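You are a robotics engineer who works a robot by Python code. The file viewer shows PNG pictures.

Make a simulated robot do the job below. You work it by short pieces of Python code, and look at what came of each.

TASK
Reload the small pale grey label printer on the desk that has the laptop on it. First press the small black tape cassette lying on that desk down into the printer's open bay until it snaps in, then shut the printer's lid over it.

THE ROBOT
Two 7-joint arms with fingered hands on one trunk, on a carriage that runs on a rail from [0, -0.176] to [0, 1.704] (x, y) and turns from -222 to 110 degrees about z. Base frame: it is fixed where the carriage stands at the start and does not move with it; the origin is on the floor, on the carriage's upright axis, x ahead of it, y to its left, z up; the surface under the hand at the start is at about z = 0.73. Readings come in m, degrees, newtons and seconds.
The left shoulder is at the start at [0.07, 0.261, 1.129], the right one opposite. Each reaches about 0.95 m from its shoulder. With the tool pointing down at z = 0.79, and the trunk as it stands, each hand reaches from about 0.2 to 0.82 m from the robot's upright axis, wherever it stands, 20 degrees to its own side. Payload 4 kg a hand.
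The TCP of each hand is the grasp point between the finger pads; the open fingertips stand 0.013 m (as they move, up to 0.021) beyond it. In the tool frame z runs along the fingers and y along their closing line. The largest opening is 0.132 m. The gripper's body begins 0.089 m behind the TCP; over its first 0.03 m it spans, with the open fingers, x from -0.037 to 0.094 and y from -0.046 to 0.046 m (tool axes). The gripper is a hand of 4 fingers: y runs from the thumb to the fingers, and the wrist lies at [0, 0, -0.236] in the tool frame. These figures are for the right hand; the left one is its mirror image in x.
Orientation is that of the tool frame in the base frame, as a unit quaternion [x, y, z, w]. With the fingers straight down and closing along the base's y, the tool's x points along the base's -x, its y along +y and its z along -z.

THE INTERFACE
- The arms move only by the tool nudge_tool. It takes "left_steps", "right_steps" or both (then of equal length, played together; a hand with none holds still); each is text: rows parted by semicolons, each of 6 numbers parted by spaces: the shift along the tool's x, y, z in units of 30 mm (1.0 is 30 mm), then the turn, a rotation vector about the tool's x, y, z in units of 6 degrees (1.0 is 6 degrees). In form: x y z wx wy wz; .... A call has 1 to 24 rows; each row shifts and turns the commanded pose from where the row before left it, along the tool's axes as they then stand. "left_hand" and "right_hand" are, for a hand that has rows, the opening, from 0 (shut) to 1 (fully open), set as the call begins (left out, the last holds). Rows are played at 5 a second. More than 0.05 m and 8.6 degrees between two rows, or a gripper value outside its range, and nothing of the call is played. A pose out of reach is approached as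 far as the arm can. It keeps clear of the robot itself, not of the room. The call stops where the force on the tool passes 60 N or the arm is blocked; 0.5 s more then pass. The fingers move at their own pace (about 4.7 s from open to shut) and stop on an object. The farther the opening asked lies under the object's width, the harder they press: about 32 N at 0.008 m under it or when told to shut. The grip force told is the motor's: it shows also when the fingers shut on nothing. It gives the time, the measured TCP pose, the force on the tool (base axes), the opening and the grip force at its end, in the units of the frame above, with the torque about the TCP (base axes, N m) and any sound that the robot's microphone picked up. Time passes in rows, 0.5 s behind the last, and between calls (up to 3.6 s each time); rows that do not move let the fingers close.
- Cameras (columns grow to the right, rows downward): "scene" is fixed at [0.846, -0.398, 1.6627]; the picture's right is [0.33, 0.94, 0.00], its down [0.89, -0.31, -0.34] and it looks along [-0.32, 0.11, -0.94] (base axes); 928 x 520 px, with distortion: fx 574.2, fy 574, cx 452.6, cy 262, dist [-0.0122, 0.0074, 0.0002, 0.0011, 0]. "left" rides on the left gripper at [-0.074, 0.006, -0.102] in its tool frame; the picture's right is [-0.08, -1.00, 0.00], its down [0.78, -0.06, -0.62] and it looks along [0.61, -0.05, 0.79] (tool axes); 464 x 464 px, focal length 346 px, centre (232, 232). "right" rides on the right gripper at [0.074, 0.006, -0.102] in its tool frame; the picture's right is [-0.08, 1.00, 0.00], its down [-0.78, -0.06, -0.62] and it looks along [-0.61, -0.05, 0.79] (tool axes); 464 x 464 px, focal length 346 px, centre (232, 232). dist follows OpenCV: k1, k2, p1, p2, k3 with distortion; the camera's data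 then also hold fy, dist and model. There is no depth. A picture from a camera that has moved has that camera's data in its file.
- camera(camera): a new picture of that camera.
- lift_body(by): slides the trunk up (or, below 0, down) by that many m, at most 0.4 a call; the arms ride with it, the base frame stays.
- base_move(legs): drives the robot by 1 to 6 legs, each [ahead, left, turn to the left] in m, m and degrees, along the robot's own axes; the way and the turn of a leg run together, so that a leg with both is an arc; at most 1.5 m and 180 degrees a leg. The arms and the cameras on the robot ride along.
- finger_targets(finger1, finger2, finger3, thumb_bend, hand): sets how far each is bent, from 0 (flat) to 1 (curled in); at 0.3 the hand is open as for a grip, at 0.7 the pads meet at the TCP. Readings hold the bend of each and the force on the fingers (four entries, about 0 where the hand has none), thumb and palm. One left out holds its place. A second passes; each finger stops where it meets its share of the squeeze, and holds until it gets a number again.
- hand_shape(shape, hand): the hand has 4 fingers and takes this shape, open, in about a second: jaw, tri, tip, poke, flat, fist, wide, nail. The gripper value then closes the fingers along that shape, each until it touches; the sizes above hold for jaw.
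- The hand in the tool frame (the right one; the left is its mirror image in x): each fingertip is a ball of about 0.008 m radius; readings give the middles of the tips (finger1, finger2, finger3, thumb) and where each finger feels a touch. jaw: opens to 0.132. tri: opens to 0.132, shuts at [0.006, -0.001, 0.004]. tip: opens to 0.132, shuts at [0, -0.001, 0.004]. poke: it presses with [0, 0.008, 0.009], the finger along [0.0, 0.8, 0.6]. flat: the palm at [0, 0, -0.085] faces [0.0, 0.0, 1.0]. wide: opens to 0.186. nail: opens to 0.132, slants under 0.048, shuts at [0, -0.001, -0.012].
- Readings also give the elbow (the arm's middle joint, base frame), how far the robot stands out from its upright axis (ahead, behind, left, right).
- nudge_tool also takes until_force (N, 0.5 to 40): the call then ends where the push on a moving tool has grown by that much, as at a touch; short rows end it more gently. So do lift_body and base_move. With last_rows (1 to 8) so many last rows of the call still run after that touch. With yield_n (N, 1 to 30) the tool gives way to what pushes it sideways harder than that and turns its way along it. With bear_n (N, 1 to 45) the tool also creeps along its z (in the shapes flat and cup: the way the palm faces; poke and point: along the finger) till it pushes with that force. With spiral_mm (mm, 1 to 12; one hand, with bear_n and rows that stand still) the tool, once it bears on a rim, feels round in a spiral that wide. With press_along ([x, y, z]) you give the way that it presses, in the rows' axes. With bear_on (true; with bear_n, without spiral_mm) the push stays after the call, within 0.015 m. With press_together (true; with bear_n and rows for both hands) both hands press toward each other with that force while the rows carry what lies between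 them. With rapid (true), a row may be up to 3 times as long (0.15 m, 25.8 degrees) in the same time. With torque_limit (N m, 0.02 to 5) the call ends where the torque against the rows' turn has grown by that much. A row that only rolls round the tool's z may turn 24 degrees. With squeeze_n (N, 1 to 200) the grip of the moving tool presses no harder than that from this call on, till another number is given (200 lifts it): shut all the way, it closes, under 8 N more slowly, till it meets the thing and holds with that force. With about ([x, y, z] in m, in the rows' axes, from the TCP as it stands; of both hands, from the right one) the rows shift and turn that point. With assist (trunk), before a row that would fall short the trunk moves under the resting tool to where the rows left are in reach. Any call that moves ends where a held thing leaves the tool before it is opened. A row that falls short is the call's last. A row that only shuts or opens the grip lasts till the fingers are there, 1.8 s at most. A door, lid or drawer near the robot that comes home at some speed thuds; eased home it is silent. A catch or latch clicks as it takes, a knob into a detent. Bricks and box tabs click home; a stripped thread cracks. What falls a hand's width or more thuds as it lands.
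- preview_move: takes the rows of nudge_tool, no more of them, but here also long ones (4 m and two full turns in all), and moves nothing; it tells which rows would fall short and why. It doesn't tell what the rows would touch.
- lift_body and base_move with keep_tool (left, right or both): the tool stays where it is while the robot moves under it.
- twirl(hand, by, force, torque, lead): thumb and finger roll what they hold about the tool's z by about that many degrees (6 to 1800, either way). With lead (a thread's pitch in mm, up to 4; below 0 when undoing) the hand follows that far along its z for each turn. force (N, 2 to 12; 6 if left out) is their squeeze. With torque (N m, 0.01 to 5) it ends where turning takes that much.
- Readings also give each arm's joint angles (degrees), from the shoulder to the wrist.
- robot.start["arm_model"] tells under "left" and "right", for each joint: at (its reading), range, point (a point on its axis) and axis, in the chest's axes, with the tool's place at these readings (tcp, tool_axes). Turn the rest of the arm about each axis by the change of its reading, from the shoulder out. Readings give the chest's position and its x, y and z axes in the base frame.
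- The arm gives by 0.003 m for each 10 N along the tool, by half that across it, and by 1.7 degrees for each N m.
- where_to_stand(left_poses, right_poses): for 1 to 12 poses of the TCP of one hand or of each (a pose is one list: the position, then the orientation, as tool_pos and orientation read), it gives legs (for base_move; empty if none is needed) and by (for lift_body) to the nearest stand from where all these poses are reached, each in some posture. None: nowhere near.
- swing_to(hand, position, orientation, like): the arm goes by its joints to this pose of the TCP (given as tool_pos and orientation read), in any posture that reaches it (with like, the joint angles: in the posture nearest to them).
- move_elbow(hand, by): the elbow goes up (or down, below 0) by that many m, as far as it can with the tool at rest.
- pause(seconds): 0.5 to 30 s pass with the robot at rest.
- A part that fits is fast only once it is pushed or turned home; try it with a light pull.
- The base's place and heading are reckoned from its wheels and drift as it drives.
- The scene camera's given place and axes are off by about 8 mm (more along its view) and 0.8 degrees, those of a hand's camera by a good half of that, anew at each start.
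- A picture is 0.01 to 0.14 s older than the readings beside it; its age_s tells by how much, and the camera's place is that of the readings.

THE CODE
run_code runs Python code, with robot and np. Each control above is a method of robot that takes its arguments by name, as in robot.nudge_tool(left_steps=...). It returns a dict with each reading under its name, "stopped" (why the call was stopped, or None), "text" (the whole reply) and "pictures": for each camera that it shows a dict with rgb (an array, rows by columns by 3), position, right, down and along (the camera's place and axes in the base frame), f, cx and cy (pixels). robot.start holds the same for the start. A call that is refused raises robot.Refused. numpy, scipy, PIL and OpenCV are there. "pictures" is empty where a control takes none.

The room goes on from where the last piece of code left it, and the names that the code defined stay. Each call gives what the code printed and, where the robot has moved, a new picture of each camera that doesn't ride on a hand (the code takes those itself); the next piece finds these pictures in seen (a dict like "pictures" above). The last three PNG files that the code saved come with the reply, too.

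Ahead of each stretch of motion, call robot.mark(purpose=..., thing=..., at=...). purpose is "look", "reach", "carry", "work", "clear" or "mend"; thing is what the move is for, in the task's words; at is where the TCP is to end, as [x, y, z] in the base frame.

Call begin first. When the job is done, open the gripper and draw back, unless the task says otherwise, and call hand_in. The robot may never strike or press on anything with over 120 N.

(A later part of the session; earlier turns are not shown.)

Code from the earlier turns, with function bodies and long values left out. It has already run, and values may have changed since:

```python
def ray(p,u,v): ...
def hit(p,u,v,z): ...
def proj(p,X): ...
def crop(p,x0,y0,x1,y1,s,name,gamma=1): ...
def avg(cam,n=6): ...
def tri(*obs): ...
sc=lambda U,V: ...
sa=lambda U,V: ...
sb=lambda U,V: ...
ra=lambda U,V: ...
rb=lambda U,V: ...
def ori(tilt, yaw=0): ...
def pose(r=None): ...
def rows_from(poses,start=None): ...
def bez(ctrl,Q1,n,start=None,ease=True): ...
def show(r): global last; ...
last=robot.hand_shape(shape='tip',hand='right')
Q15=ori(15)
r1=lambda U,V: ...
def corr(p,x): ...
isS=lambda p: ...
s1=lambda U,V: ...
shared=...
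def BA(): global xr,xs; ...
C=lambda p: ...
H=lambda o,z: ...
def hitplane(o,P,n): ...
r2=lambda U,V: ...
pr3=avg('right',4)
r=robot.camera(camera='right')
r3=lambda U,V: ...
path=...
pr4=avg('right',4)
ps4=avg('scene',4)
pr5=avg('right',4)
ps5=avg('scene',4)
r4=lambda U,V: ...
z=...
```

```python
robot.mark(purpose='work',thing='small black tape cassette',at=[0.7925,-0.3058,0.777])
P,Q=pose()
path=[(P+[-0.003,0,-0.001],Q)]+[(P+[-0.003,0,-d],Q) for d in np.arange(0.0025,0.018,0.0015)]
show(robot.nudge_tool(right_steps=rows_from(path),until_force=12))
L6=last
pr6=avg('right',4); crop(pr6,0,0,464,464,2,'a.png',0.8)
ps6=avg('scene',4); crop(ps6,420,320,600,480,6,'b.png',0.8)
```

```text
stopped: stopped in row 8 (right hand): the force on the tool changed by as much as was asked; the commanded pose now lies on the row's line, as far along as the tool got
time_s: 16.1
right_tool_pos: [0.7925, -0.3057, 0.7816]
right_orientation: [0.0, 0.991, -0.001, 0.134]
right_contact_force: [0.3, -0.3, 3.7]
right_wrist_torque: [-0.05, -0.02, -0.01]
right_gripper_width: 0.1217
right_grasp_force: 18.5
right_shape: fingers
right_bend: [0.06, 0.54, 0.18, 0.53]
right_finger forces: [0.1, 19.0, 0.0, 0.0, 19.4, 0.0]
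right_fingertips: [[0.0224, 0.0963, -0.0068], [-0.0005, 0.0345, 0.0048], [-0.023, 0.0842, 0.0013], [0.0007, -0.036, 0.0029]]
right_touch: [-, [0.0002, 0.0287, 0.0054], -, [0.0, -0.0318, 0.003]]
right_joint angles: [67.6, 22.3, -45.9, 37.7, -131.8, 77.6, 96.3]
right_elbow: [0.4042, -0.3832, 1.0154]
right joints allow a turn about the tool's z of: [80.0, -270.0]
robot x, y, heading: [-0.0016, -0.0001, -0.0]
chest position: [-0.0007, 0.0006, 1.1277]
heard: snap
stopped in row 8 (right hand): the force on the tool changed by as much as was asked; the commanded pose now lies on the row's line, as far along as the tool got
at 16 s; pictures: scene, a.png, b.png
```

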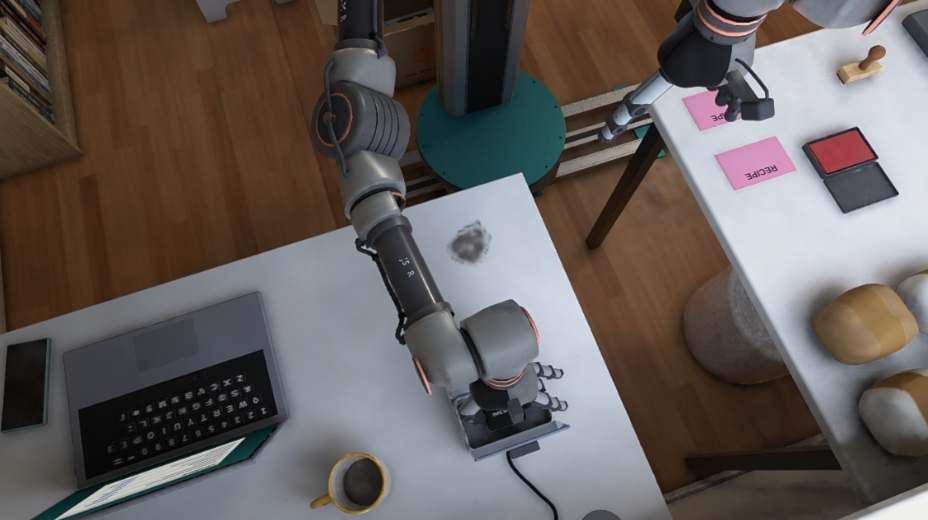

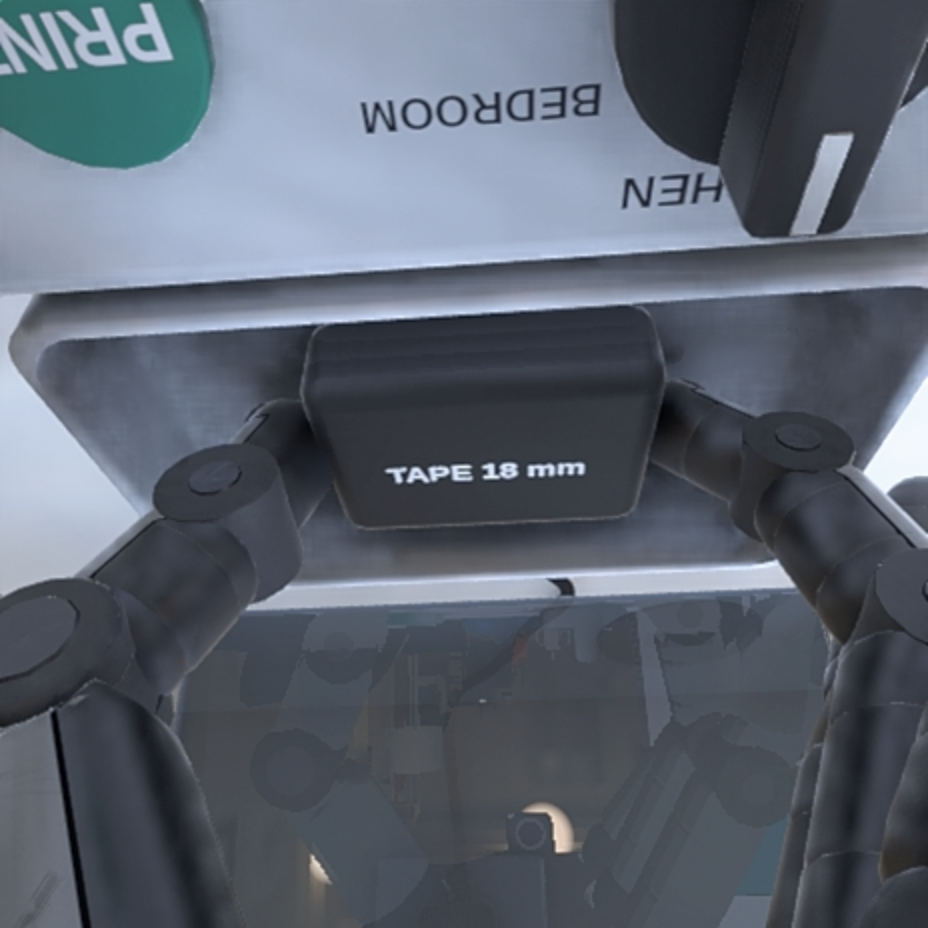

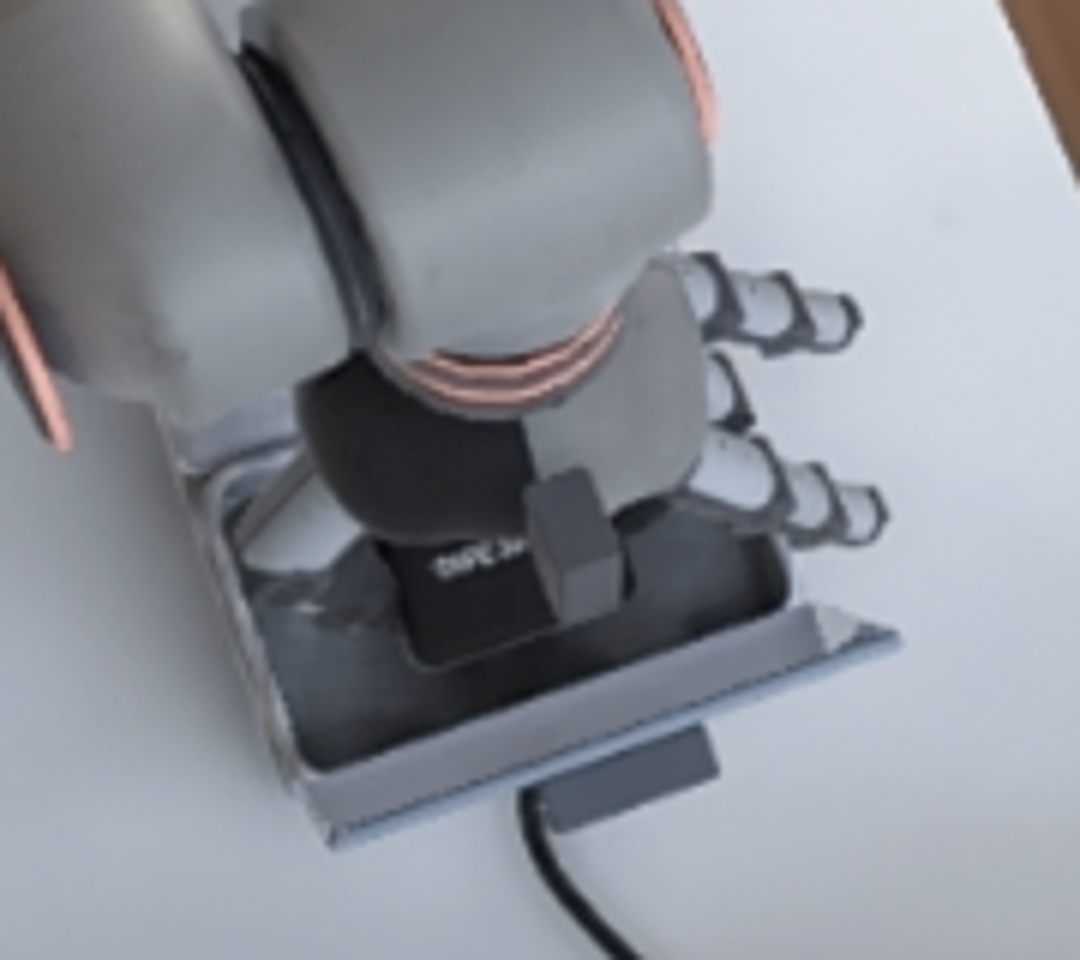

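```python
robot.mark(purpose='work',thing='small black tape cassette',at=[0.7925,-0.3057,0.783])
P,Q=pose()
path=[(P+[0,0,d],Q) for d in (0.0008,0.0016,0.0024,0.0024,0.0024,0.0024,0.0024)]
show(robot.nudge_tool(right_steps=rows_from(path)))
L7=last
pr7=avg('right',4); crop(pr7,0,0,464,464,2,'a.png',0.8)
```

```text
stopped: None
time_s: 17.5
right_tool_pos: [0.7921, -0.3059, 0.782]
right_orientation: [0.0, 0.992, 0.0, 0.13]
right_contact_force: [-1.3, 0.8, -2.1]
right_mean force: [0.01, 0.25, -1.13]
right_wrist_torque: [-0.05, 0.01, 0.03]
right_gripper_width: 0.1217
right_grasp_force: 18.7
right_shape: fingers
right_bend: [0.06, 0.54, 0.18, 0.53]
right_finger forces: [0.1, 18.9, 0.0, 0.1, 18.4, 0.1]
right_fingertips: [[0.0224, 0.0963, -0.0068], [-0.0005, 0.0345, 0.0048], [-0.023, 0.0842, 0.0013], [0.0007, -0.036, 0.0029]]
right_touch: [-, [0.0002, 0.0288, 0.0051], -, [0.0003, -0.0313, 0.0031]]
right_joint angles: [67.8, 22.2, -45.9, 37.3, -131.7, 78.0, 96.1]
right_elbow: [0.4094, -0.3792, 1.015]
right joints allow a turn about the tool's z of: [80.0, -270.0]
robot x, y, heading: [-0.0016, -0.0001, -0.0]
chest position: [-0.0004, -0.0006, 1.1279]
at 18 s; pictures: scene, a.png
```

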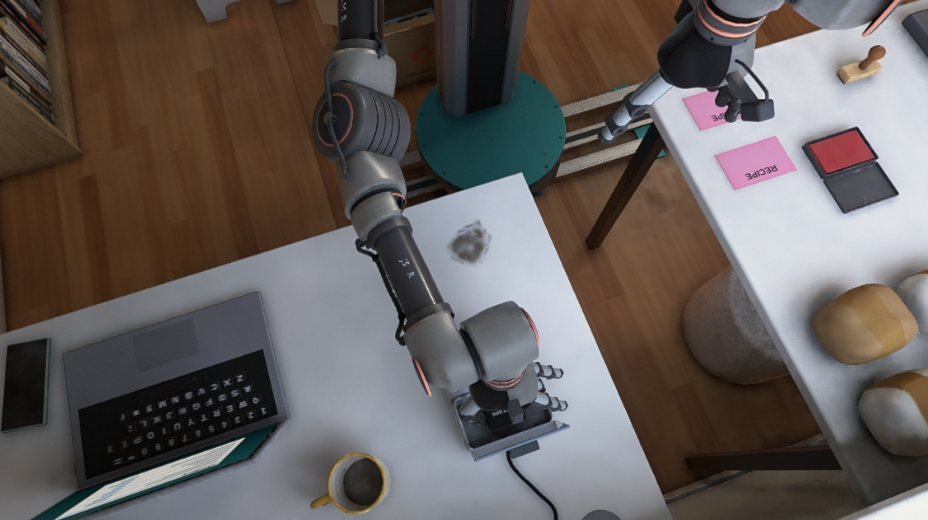

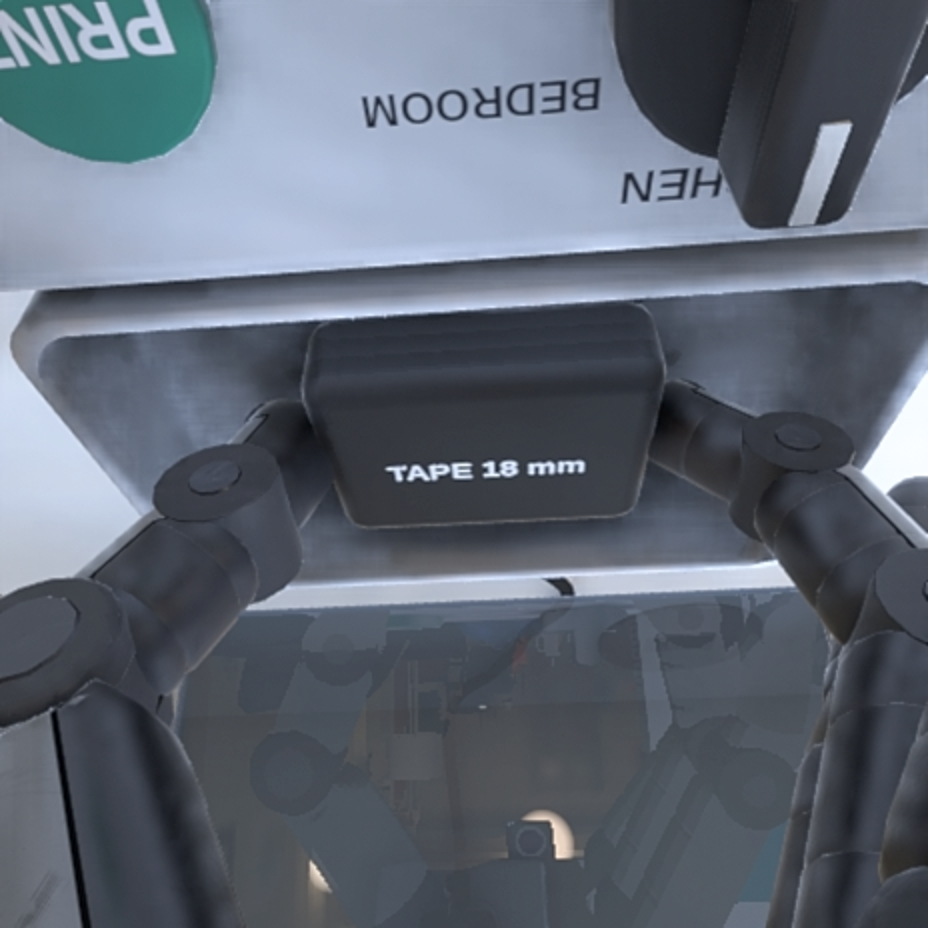

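```python
from scipy.interpolate import CubicSpline
robot.mark(purpose='clear',thing='small black tape cassette',at=[0.792,-0.306,0.782])
show(robot.nudge_tool(right_steps='0 0 0 0 0 0',right_hand=0.52))
def spl(W,T,n):
    W=np.array(W,float); d=np.r_[0,np.cumsum(np.linalg.norm(np.diff(W,axis=0),axis=1))]; d/=d[-1]
    cs=CubicSpline(d,W,bc_type='natural'); out=[]
    for i in range(1,n+1):
        u=i/n; u=0.5*u+0.5*(3*u*u-2*u**3); out.append((cs(u),ori(np.interp(u,d,T))))
    return out
Y=-0.3045
over=spl([pose()[0],[0.791,-0.306,0.81],[0.797,-0.305,0.86],[0.815,Y,0.896],[0.84,Y,0.907],[0.859,Y,0.894],[0.8683,Y,0.869]],[15,15,20,25,28,29,29],13)
print(robot.preview_move(right_steps=rows_from(over))['text'])
pr8=avg('right',4); crop(pr8,0,0,464,464,2,'a.png',0.8)
ps8=avg('scene',4); crop(ps8,420,320,600,480,6,'b.png',0.8)
```

```text
stopped: None
time_s: 18.8
right_tool_pos: [0.7917, -0.3072, 0.783]
right_orientation: [0.0, 0.991, 0.001, 0.131]
right_contact_force: [0.7, -0.2, -0.9]
right_mean force: [-0.23, -0.01, -0.82]
right_wrist_torque: [-0.01, 0.01, 0.0]
right_gripper_width: 0.0683
right_grasp_force: 0.1
right_shape: tip
right_bend: [0.03, 0.49, 0.03, 0.49]
right_finger forces: [0.0, 0.0, 0.1, 0.0, 0.0, 0.1]
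right_fingertips: [[0.0229, 0.1014, -0.0106], [0.0001, 0.0417, 0.0058], [-0.0226, 0.0994, -0.0106], [0.0004, -0.0444, 0.0041]]
right_joint angles: [67.8, 22.2, -45.9, 37.3, -131.6, 78.0, 96.1]
right_elbow: [0.4054, -0.3816, 1.016]
right joints allow a turn about the tool's z of: [80.0, -270.0]
robot x, y, heading: [-0.0016, -0.0001, -0.0]
chest position: [-0.0006, -0.0005, 1.1279]
every row is in reach
right fingertips at the last pose, as now bent (base frame): [[0.843, -0.203, 0.866], [0.871, -0.262, 0.863], [0.883, -0.203, 0.888], [0.87, -0.348, 0.864]]
at 19 s; pictures: scene, a.png, b.png
```

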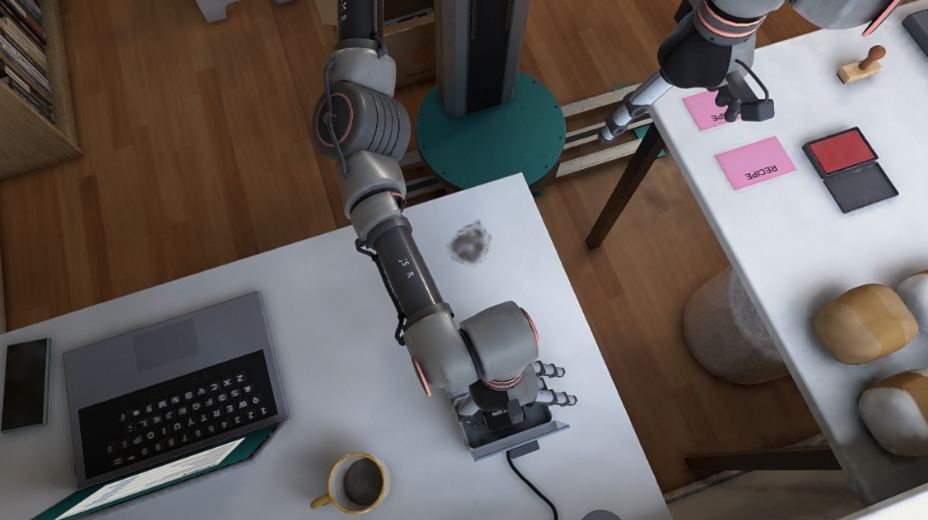

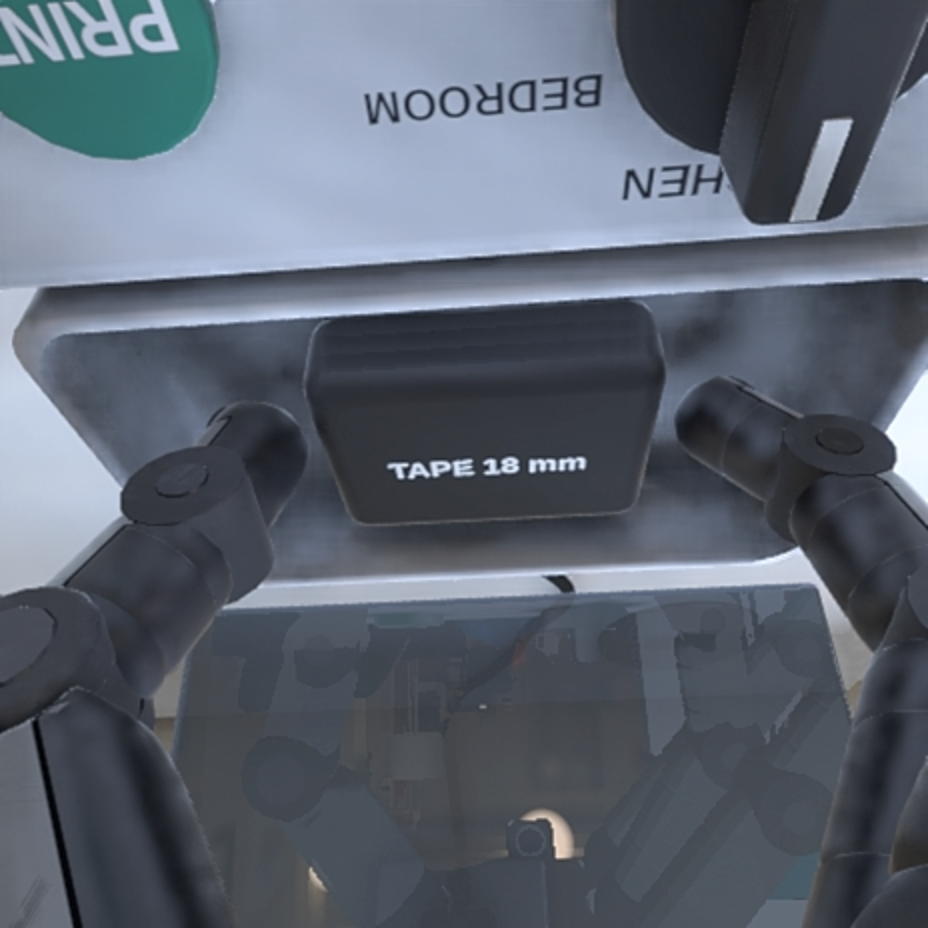

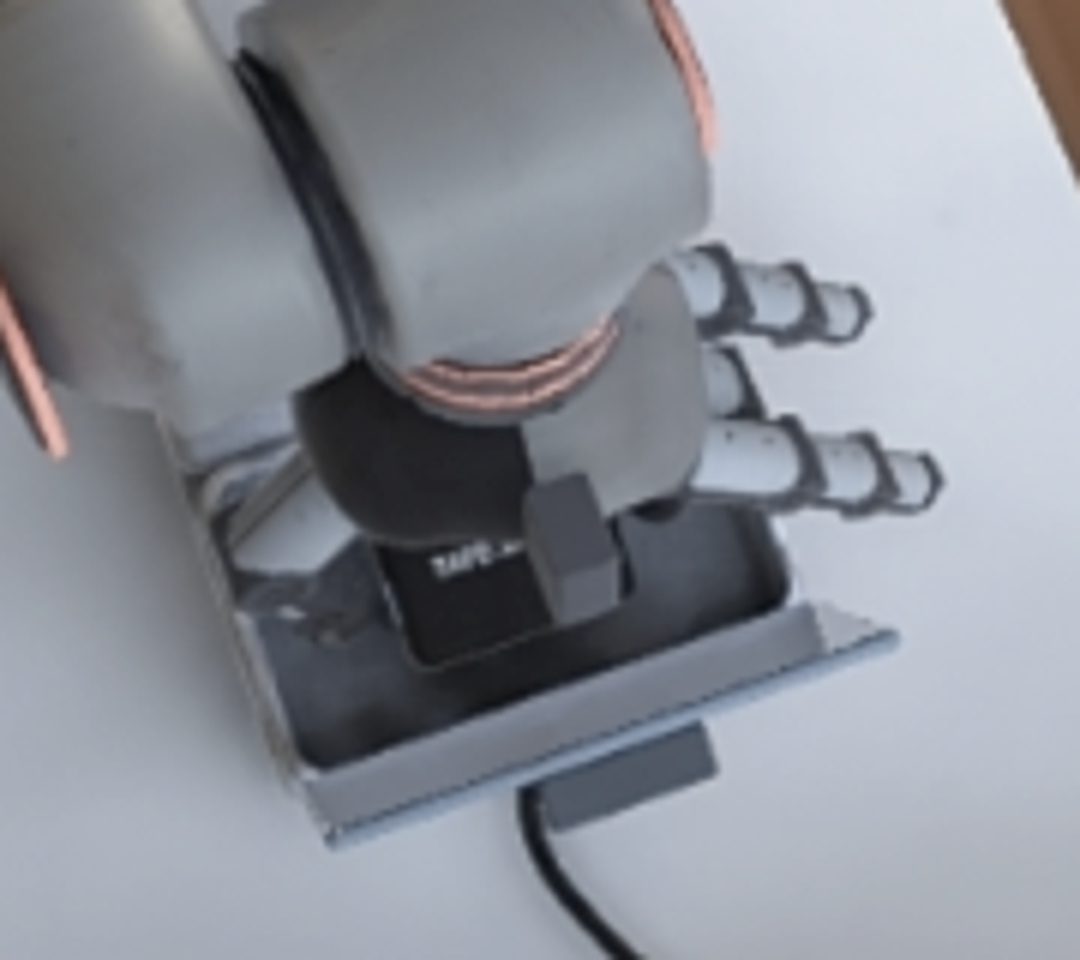

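```python
robot.mark(purpose='reach',thing="printer's lid",at=[0.8683,Y,0.869])
print(np.array([p_ for p_,q_ in over]))
show(robot.nudge_tool(right_steps=rows_from(over)))
L9=last
pr9=avg('right',4); crop(pr9,0,0,464,464,2,'a.png',0.8)
ps9=avg('scene',4); crop(ps9,420,340,600,500,6,'b.png',0.8)
```

```text
[[ 0.7913 -0.3068  0.7921]
 [ 0.791  -0.3062  0.8041]
 [ 0.7912 -0.3057  0.8186]
 [ 0.7925 -0.3054  0.8348]
 [ 0.7953 -0.3051  0.8523]
 [ 0.7999 -0.3048  0.8703]
 [ 0.8079 -0.3046  0.8873]
 [ 0.8211 -0.3045  0.9011]
 [ 0.8378 -0.3045  0.9071]
 [ 0.8527 -0.3045  0.9009]
 [ 0.8619 -0.3045  0.8892]
 [ 0.8661 -0.3045  0.8779]
 [ 0.8683 -0.3045  0.869 ]]
stopped: None
time_s: 21.8
right_tool_pos: [0.8677, -0.3018, 0.8685]
right_orientation: [-0.002, 0.969, -0.002, 0.248]
right_contact_force: [0.4, -0.4, 0.6]
right_wrist_torque: [-0.04, 0.02, -0.02]
right_gripper_width: 0.0683
right_grasp_force: 0.0
right_shape: tip
right_bend: [0.01, 0.49, 0.03, 0.49]
right_finger forces: [0.0, 0.0, 0.0, 0.0, 0.1, 0.0]
right_fingertips: [[0.0233, 0.1027, -0.0123], [0.0001, 0.0417, 0.0058], [-0.0225, 0.0982, -0.0088], [0.0004, -0.0444, 0.0041]]
right_joint angles: [76.1, 18.3, -44.5, 28.4, -133.9, 67.2, 92.3]
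right_elbow: [0.4261, -0.3584, 1.0624]
right joints allow a turn about the tool's z of: [80.0, -260.0]
robot x, y, heading: [-0.0016, -0.0001, -0.0]
chest position: [-0.0005, -0.0005, 1.1279]
at 22 s; pictures: scene, a.png, b.png
```

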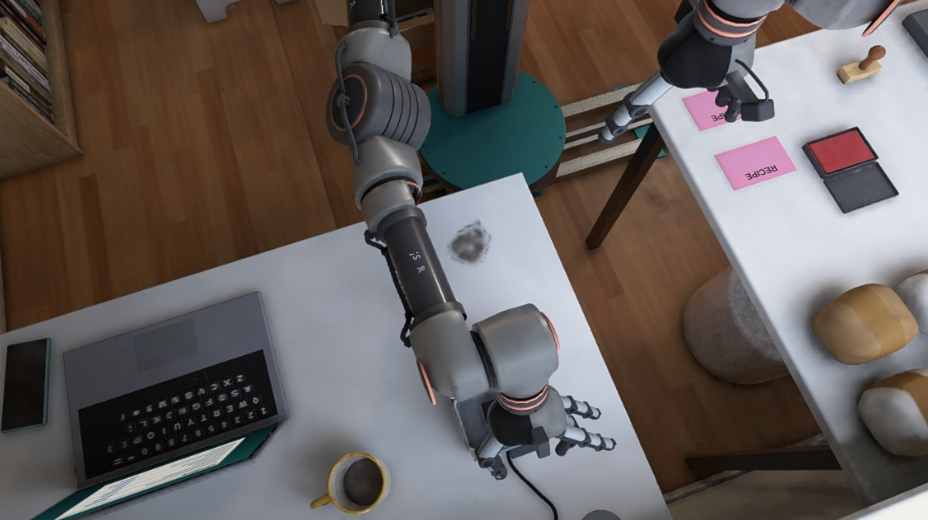

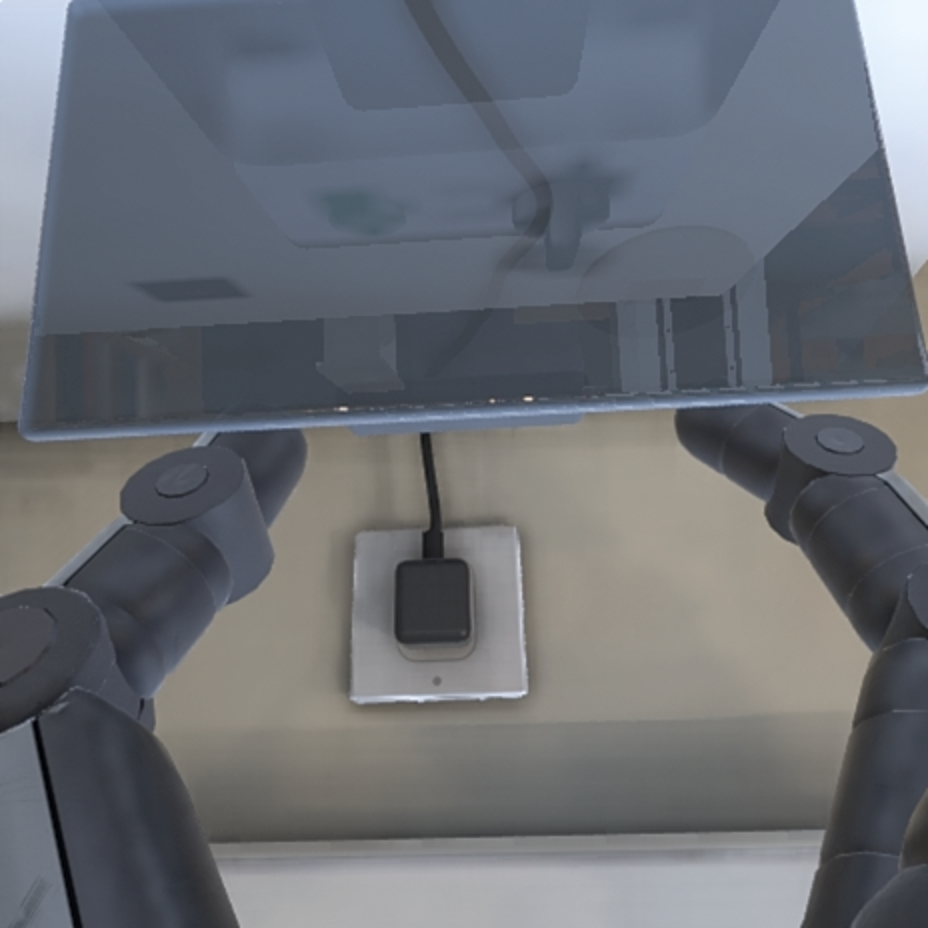

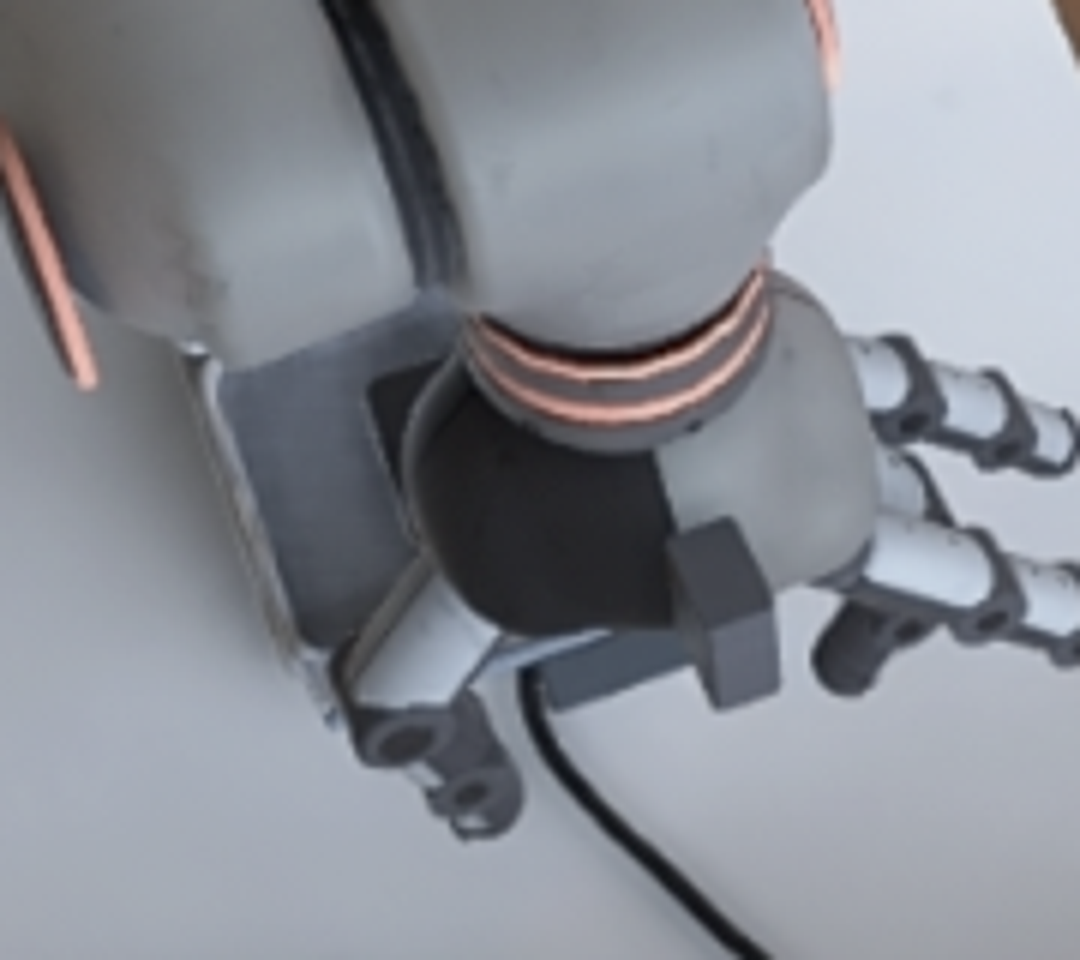

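```python
HG=np.array([0.8315,0.789]); Y=-0.304
def lidpose(th):
    t=np.interp(th,[0,101],[17,29]); a=np.radians(th); b=np.radians(t)
    al=np.array([-np.cos(a),np.sin(a)]); nr=np.array([np.sin(a),np.cos(a)])
    zt=np.array([np.sin(b),-np.cos(b)]); nx=np.array([np.cos(b),np.sin(b)])
    E=HG+0.084*al+0.0015*nr
    ball=E+0.0105*nx+0.014*zt if th>90-t else E-0.014*al+0.0105*nr
    c=ball-0.0045*zt
    return np.array([c[0],Y,c[1]]),ori(t)
robot.mark(purpose='work',thing="printer's lid",at=lidpose(0)[0].round(4).tolist())
path=[lidpose(th) for th in (102,99,95,91,87)]
print(np.array([p_ for p_,q_ in path]))
show(robot.nudge_tool(right_steps=rows_from(path)))
pr10=avg('right',3); crop(pr10,0,0,464,464,2,'a.png',0.8)
ps10=avg('scene',3); crop(ps10,420,340,600,500,6,'b.png',0.8)
```

```text
[[ 0.8642 -0.304   0.8676]
 [ 0.8599 -0.304   0.8685]
 [ 0.8541 -0.304   0.8692]
 [ 0.8482 -0.304   0.8695]
 [ 0.8423 -0.304   0.8693]]
stopped: None
time_s: 23.3
right_tool_pos: [0.843, -0.3057, 0.8685]
right_orientation: [0.0, 0.971, 0.001, 0.238]
right_contact_force: [0.0, -0.2, 0.6]
right_wrist_torque: [-0.01, -0.01, 0.02]
right_gripper_width: 0.0683
right_grasp_force: 0.0
right_shape: tip
right_bend: [0.01, 0.49, 0.03, 0.49]
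right_finger forces: [0.0, 0.0, 0.0, 0.0, 0.3, 0.1]
right_fingertips: [[0.0233, 0.1027, -0.0123], [0.0001, 0.0417, 0.0058], [-0.0225, 0.0982, -0.0088], [0.0004, -0.0444, 0.0041]]
right_touch: [-, -, -, [0.009, -0.047, -0.0104]]
right_joint angles: [72.7, 23.3, -45.7, 40.3, -132.5, 72.4, 97.5]
right_elbow: [0.4134, -0.387, 1.0463]
right joints allow a turn about the tool's z of: [80.0, -270.0]
robot x, y, heading: [-0.0016, -0.0001, -0.0]
chest position: [-0.0007, -0.0006, 1.128]
at 23 s; pictures: scene, a.png, b.png
```

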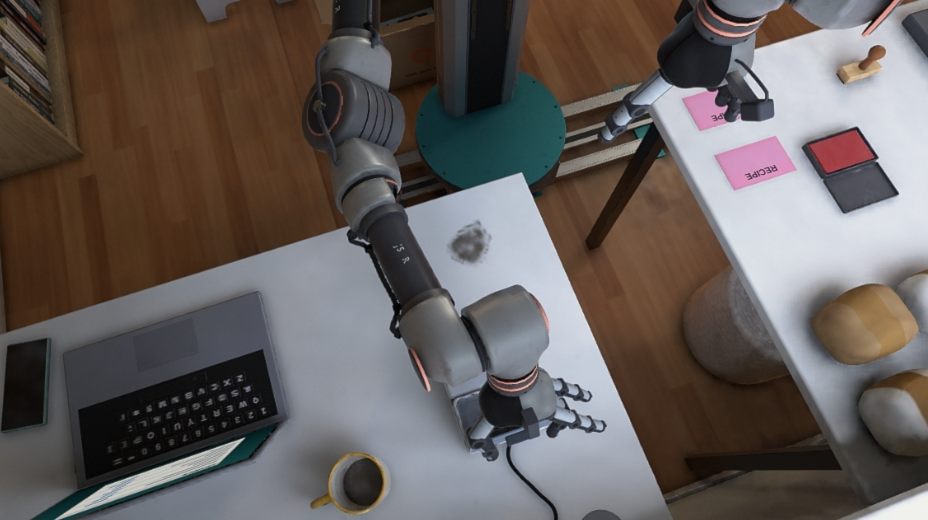

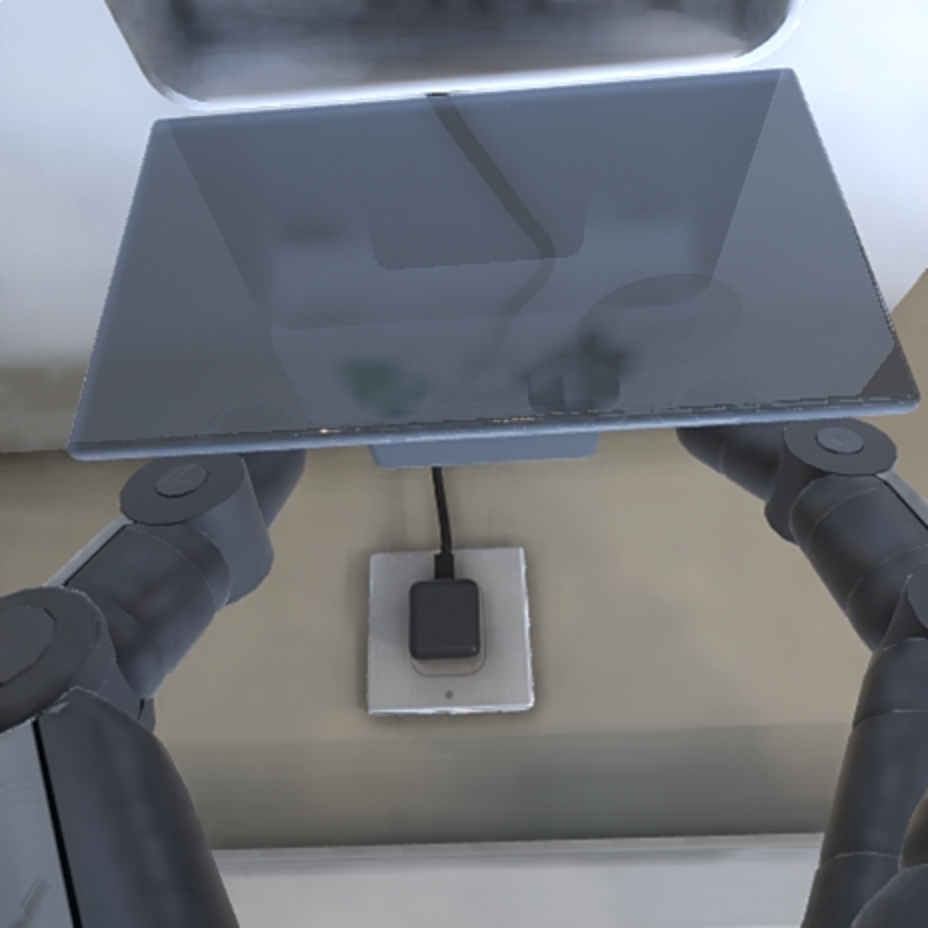

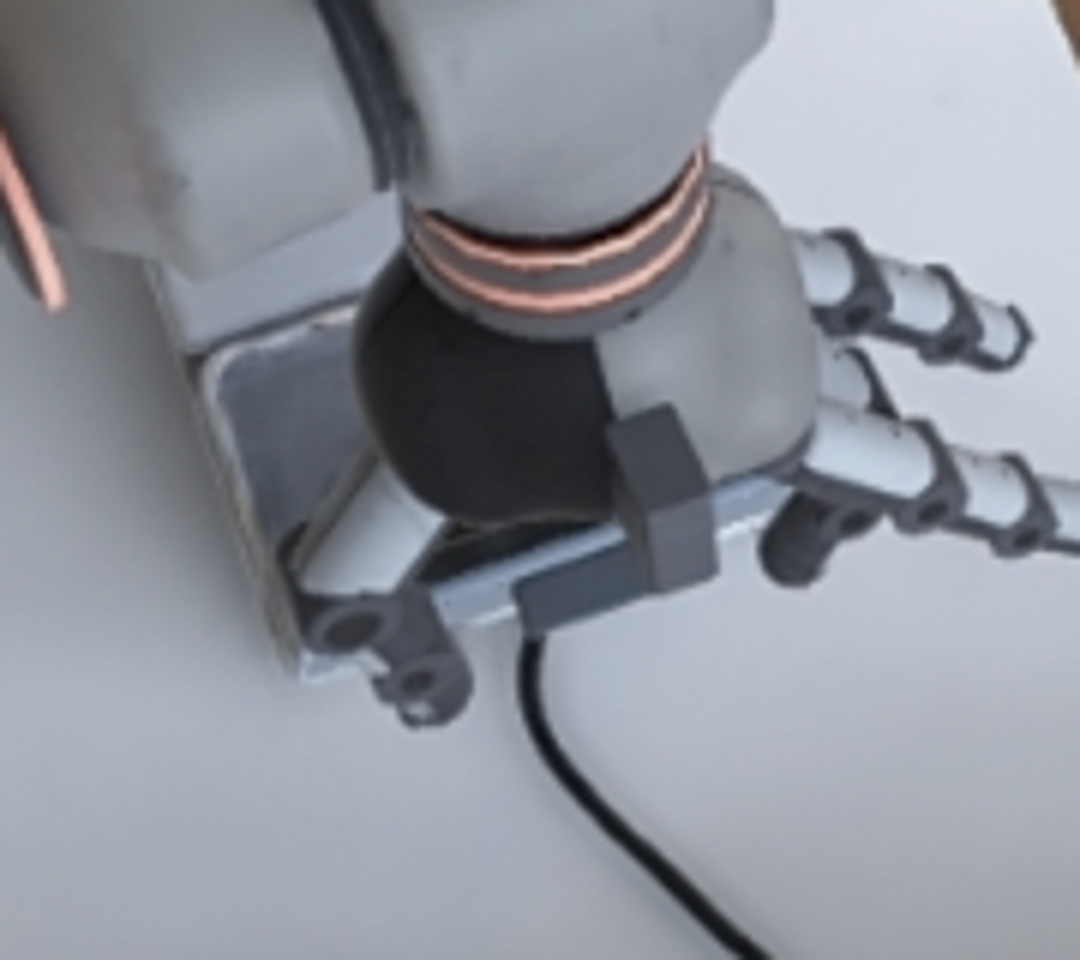

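```python
robot.mark(purpose='work',thing="printer's lid",at=lidpose(0)[0].round(4).tolist())
ths=[83,78,72,65,58,51,44,37,30,24,18,13,10]
path=[lidpose(th) for th in ths]
show(robot.nudge_tool(right_steps=rows_from(path,start=lidpose(87))))
pr11=robot.camera(camera='right')['pictures']['right']; crop(pr11,0,0,464,464,2,'c.png',0.8)
if last['stopped'] is None and np.linalg.norm(last['right_contact_force'])<3.5:
    P,Q=lidpose(10)
    path=[(P+[-0.002*min(1,d/0.012),0,-d],Q) for d in np.arange(0.002,0.027,0.002)]
    show(robot.nudge_tool(right_steps=rows_from(path,start=(P,Q)),until_force=7))
pr12=avg('right',3); crop(pr12,0,0,464,464,2,'a.png',0.8)
ps12=avg('scene',3); crop(ps12,420,320,600,480,6,'b.png',0.8)
```

```text
stopped: None
time_s: 26.2
right_tool_pos: [0.7638, -0.3049, 0.817]
right_orientation: [0.0, 0.987, 0.002, 0.161]
right_contact_force: [0.3, -0.4, -0.6]
right_wrist_torque: [0.01, 0.01, 0.0]
right_gripper_width: 0.0684
right_grasp_force: 0.0
right_shape: tip
right_bend: [0.01, 0.49, 0.03, 0.49]
right_finger forces: [0.1, 0.0, 0.1, 0.0, 0.0, 0.0]
right_fingertips: [[0.0233, 0.1027, -0.0123], [0.0001, 0.0417, 0.0058], [-0.0225, 0.0982, -0.0088], [0.0004, -0.0444, 0.0041]]
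right_joint angles: [64.1, 29.9, -46.1, 56.7, -130.0, 82.4, 104.5]
right_elbow: [0.3815, -0.4273, 1.003]
right joints allow a turn about the tool's z of: [70.0, -280.0]
robot x, y, heading: [-0.0016, -0.0001, -0.0]
chest position: [-0.0006, -0.0005, 1.1281]
stopped: stopped in row 9 (right hand): the force on the tool changed by as much as was asked; the commanded pose now lies on the row's line, as far along as the tool got
time_s: 28.5
right_tool_pos: [0.7622, -0.3054, 0.8062]
right_orientation: [0.0, 0.987, 0.002, 0.162]
right_contact_force: [-0.3, -0.3, 1.7]
right_wrist_torque: [0.09, -0.01, 0.02]
right_gripper_width: 0.0693
right_grasp_force: 0.1
right_shape: tip
right_bend: [0.01, 0.49, 0.03, 0.49]
right_finger forces: [0.0, 2.1, 0.0, 0.1, 0.0, 0.0]
right_fingertips: [[0.0233, 0.1027, -0.0123], [-0.0001, 0.0431, 0.0047], [-0.0225, 0.0982, -0.0088], [-0.0005, -0.0439, 0.0028]]
right_touch: [-, [0.0057, 0.0443, 0.0151], -, -]
right_joint angles: [63.2, 30.0, -46.3, 56.7, -130.1, 81.4, 104.6]
right_elbow: [0.3778, -0.4283, 0.9984]
right joints allow a turn about the tool's z of: [70.0, -280.0]
robot x, y, heading: [-0.0016, -0.0001, -0.0]
chest position: [-0.0015, -0.0003, 1.1304]
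heard: thud
stopped in row 9 (right hand): the force on the tool changed by as much as was asked; the commanded pose now lies on the row's line, as far along as the tool got
at 29 s; pictures: scene, c.png, a.png, b.png
```

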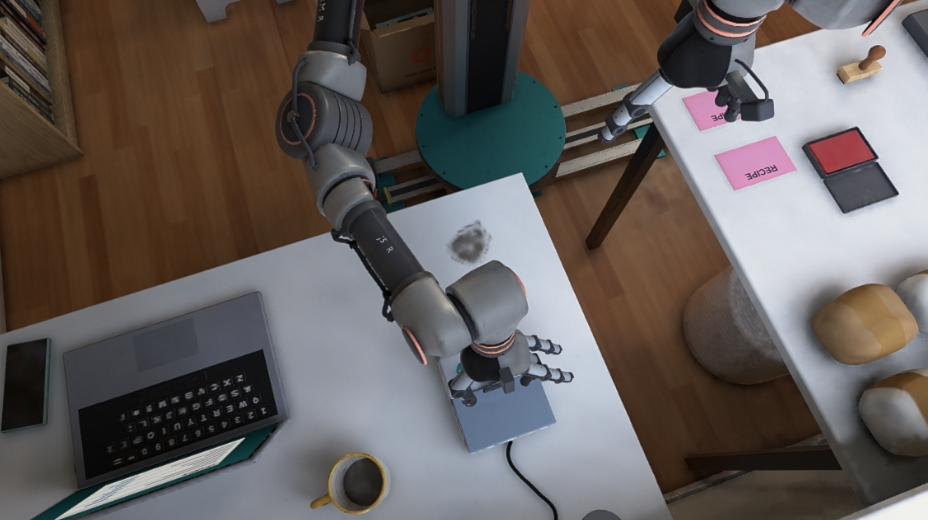

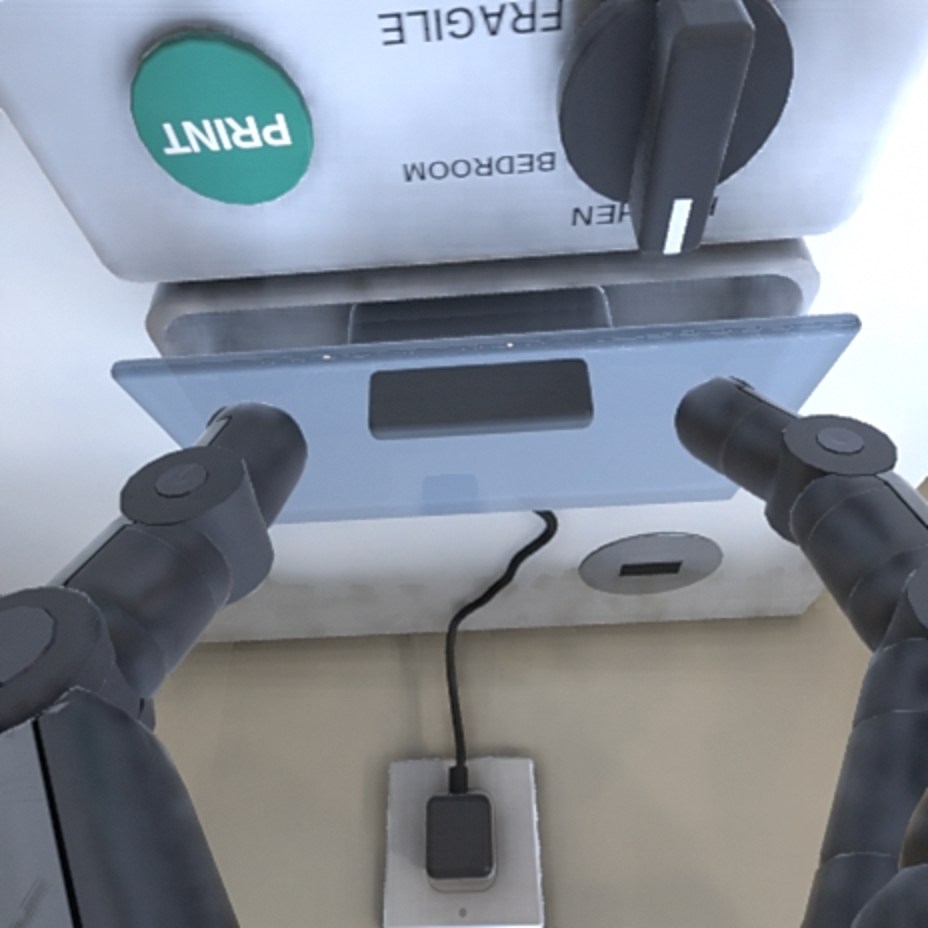

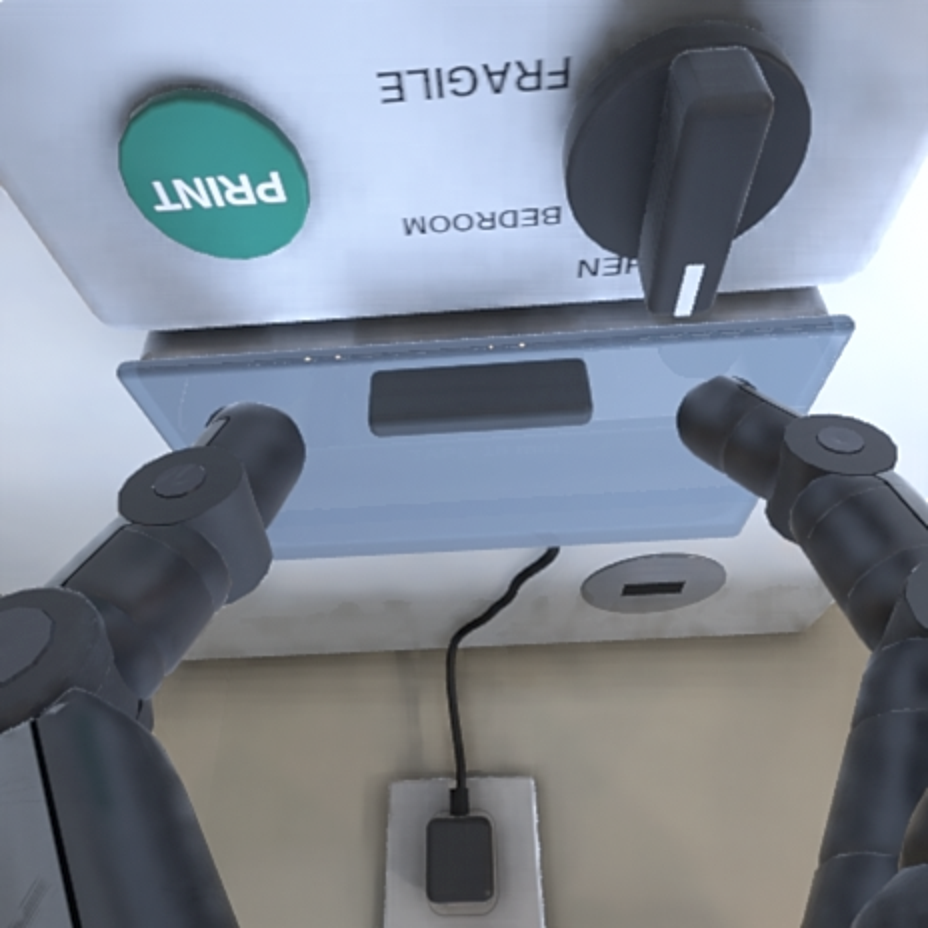

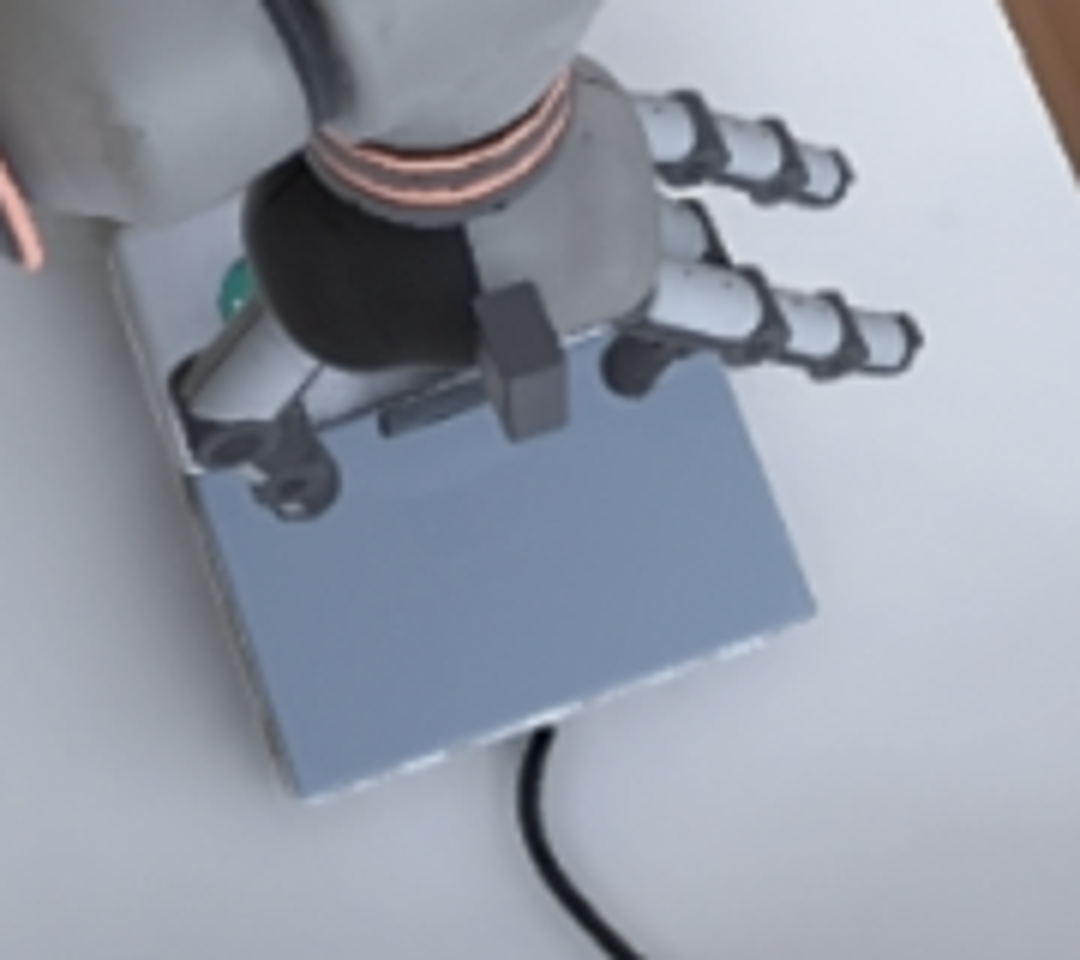

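```python
r12=lambda U,V:(C(pr12),U/2,V/2); s12=lambda U,V:(C(ps12),420+U/6,320+V/6); r10=lambda U,V:(C(pr10),U/2,V/2); r9=lambda U,V:(C(pr9),U/2,V/2)
print('back right top',tri(r12(742,535),s12(817,608)))
print('front left top',tri(r12(118,376),s12(194,478)))
for z in (0.788,0.790,0.792,0.794):
    a,b=hit(*r12(117,375),z),hit(*r12(856,326),z); print(z,a,b,np.linalg.norm(a-b),hit(*r12(742,535),z),hit(*r12(280,557),z),'|',hit(*s12(817,608),z),hit(*s12(302,797),z),hit(*s12(194,478),z))
for x in (0.826,0.829,0.832):
    f=lambda o:(lambda a,r:a+r*(x-a[0])/r[0])(*ray(*o))
    print(x,f(r10(152,121)),f(r10(794,68)),f(r10(69,450)),f(r10(921,402)))
```

```text
back right top (array([ 0.8324, -0.2395,  0.791 ]), [0.001, 0.001])
front left top (array([ 0.7531, -0.3744,  0.7894]), [0.0005, 0.0005])
0.788 [ 0.7546 -0.3751  0.788 ] [ 0.7558 -0.2365  0.788 ] 0.13860532878368284 [ 0.8387 -0.2362  0.788 ] [ 0.836  -0.3682  0.788 ] | [ 0.8326 -0.2399  0.788 ] [ 0.8328 -0.3749  0.788 ] [ 0.7526 -0.3748  0.788 ]
0.79 [ 0.7525 -0.3735  0.79  ] [ 0.7536 -0.238   0.79  ] 0.13548262306220377 [ 0.8346 -0.2377  0.79  ] [ 0.832  -0.3668  0.79  ] | [ 0.8326 -0.2403  0.79  ] [ 0.8329 -0.3749  0.79  ] [ 0.7529 -0.3749  0.79  ]
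0.792 [ 0.7503 -0.3719  0.792 ] [ 0.7514 -0.2395  0.792 ] 0.13235991734072475 [ 0.8305 -0.2392  0.792 ] [ 0.828  -0.3653  0.792 ] | [ 0.8327 -0.2407  0.792 ] [ 0.8329 -0.375   0.792 ] [ 0.7531 -0.3749  0.792 ]
0.794 [ 0.7481 -0.3702  0.794 ] [ 0.7492 -0.241   0.794 ] 0.12923721161924567 [ 0.8265 -0.2407  0.794 ] [ 0.824  -0.3638  0.794 ] | [ 0.8327 -0.241   0.794 ] [ 0.8329 -0.375   0.794 ] [ 0.7533 -0.375   0.794 ]
0.826 [ 0.826  -0.3725  0.7952] [ 0.826  -0.2412  0.7966] [ 0.826  -0.3744  0.8717] [ 0.826  -0.2394  0.8727]
0.829 [ 0.829  -0.3746  0.7913] [ 0.829  -0.2393  0.7927] [ 0.829  -0.3765  0.8701] [ 0.829  -0.2374  0.8712]
0.832 [ 0.832  -0.3768  0.7873] [ 0.832  -0.2374  0.7888] [ 0.832  -0.3787  0.8685] [ 0.832  -0.2354  0.8696]
at 29 s; pictures: none, as the robot has not moved
```

```python
E=np.array([0.60,-0.40,0.95])
robot.mark(purpose='clear',thing="printer's lid",at=E.tolist())
P,Q=pose()
path=bez([P+[-0.003,0,0.13],E],ori(15),12)
show(robot.nudge_tool(right_steps=rows_from(path),right_hand=1.0))
pr13=avg('right',4); crop(pr13,0,0,464,464,2,'a.png',1)
ps13=avg('scene',4); crop(ps13,420,310,590,480,6,'b.png',1)
```

```text
stopped: None
time_s: 31.4
right_tool_pos: [0.6003, -0.399, 0.9503]
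right_orientation: [0.002, 0.992, 0.001, 0.13]
right_contact_force: [-1.5, -0.3, 0.3]
right_wrist_torque: [-0.01, -0.02, -0.01]
right_gripper_width: 0.1316
right_grasp_force: 0.1
right_shape: tip
right_bend: [0.01, 0.3, 0.03, 0.3]
right_finger forces: [0.0, 0.0, 0.0, 0.1, 0.0, 0.1]
right_fingertips: [[0.0233, 0.1027, -0.0123], [0.0004, 0.074, 0.0053], [-0.0225, 0.0982, -0.0088], [0.0001, -0.0768, 0.0032]]
right_joint angles: [61.9, 56.0, -39.1, 91.9, -112.5, 102.9, 113.2]
right_elbow: [0.2805, -0.5599, 1.0432]
right joints allow a turn about the tool's z of: [60.0, -290.0]
robot x, y, heading: [-0.0016, -0.0001, -0.0]
chest position: [-0.0, -0.0004, 1.1292]
at 31 s; pictures: scene, a.png, b.png
```

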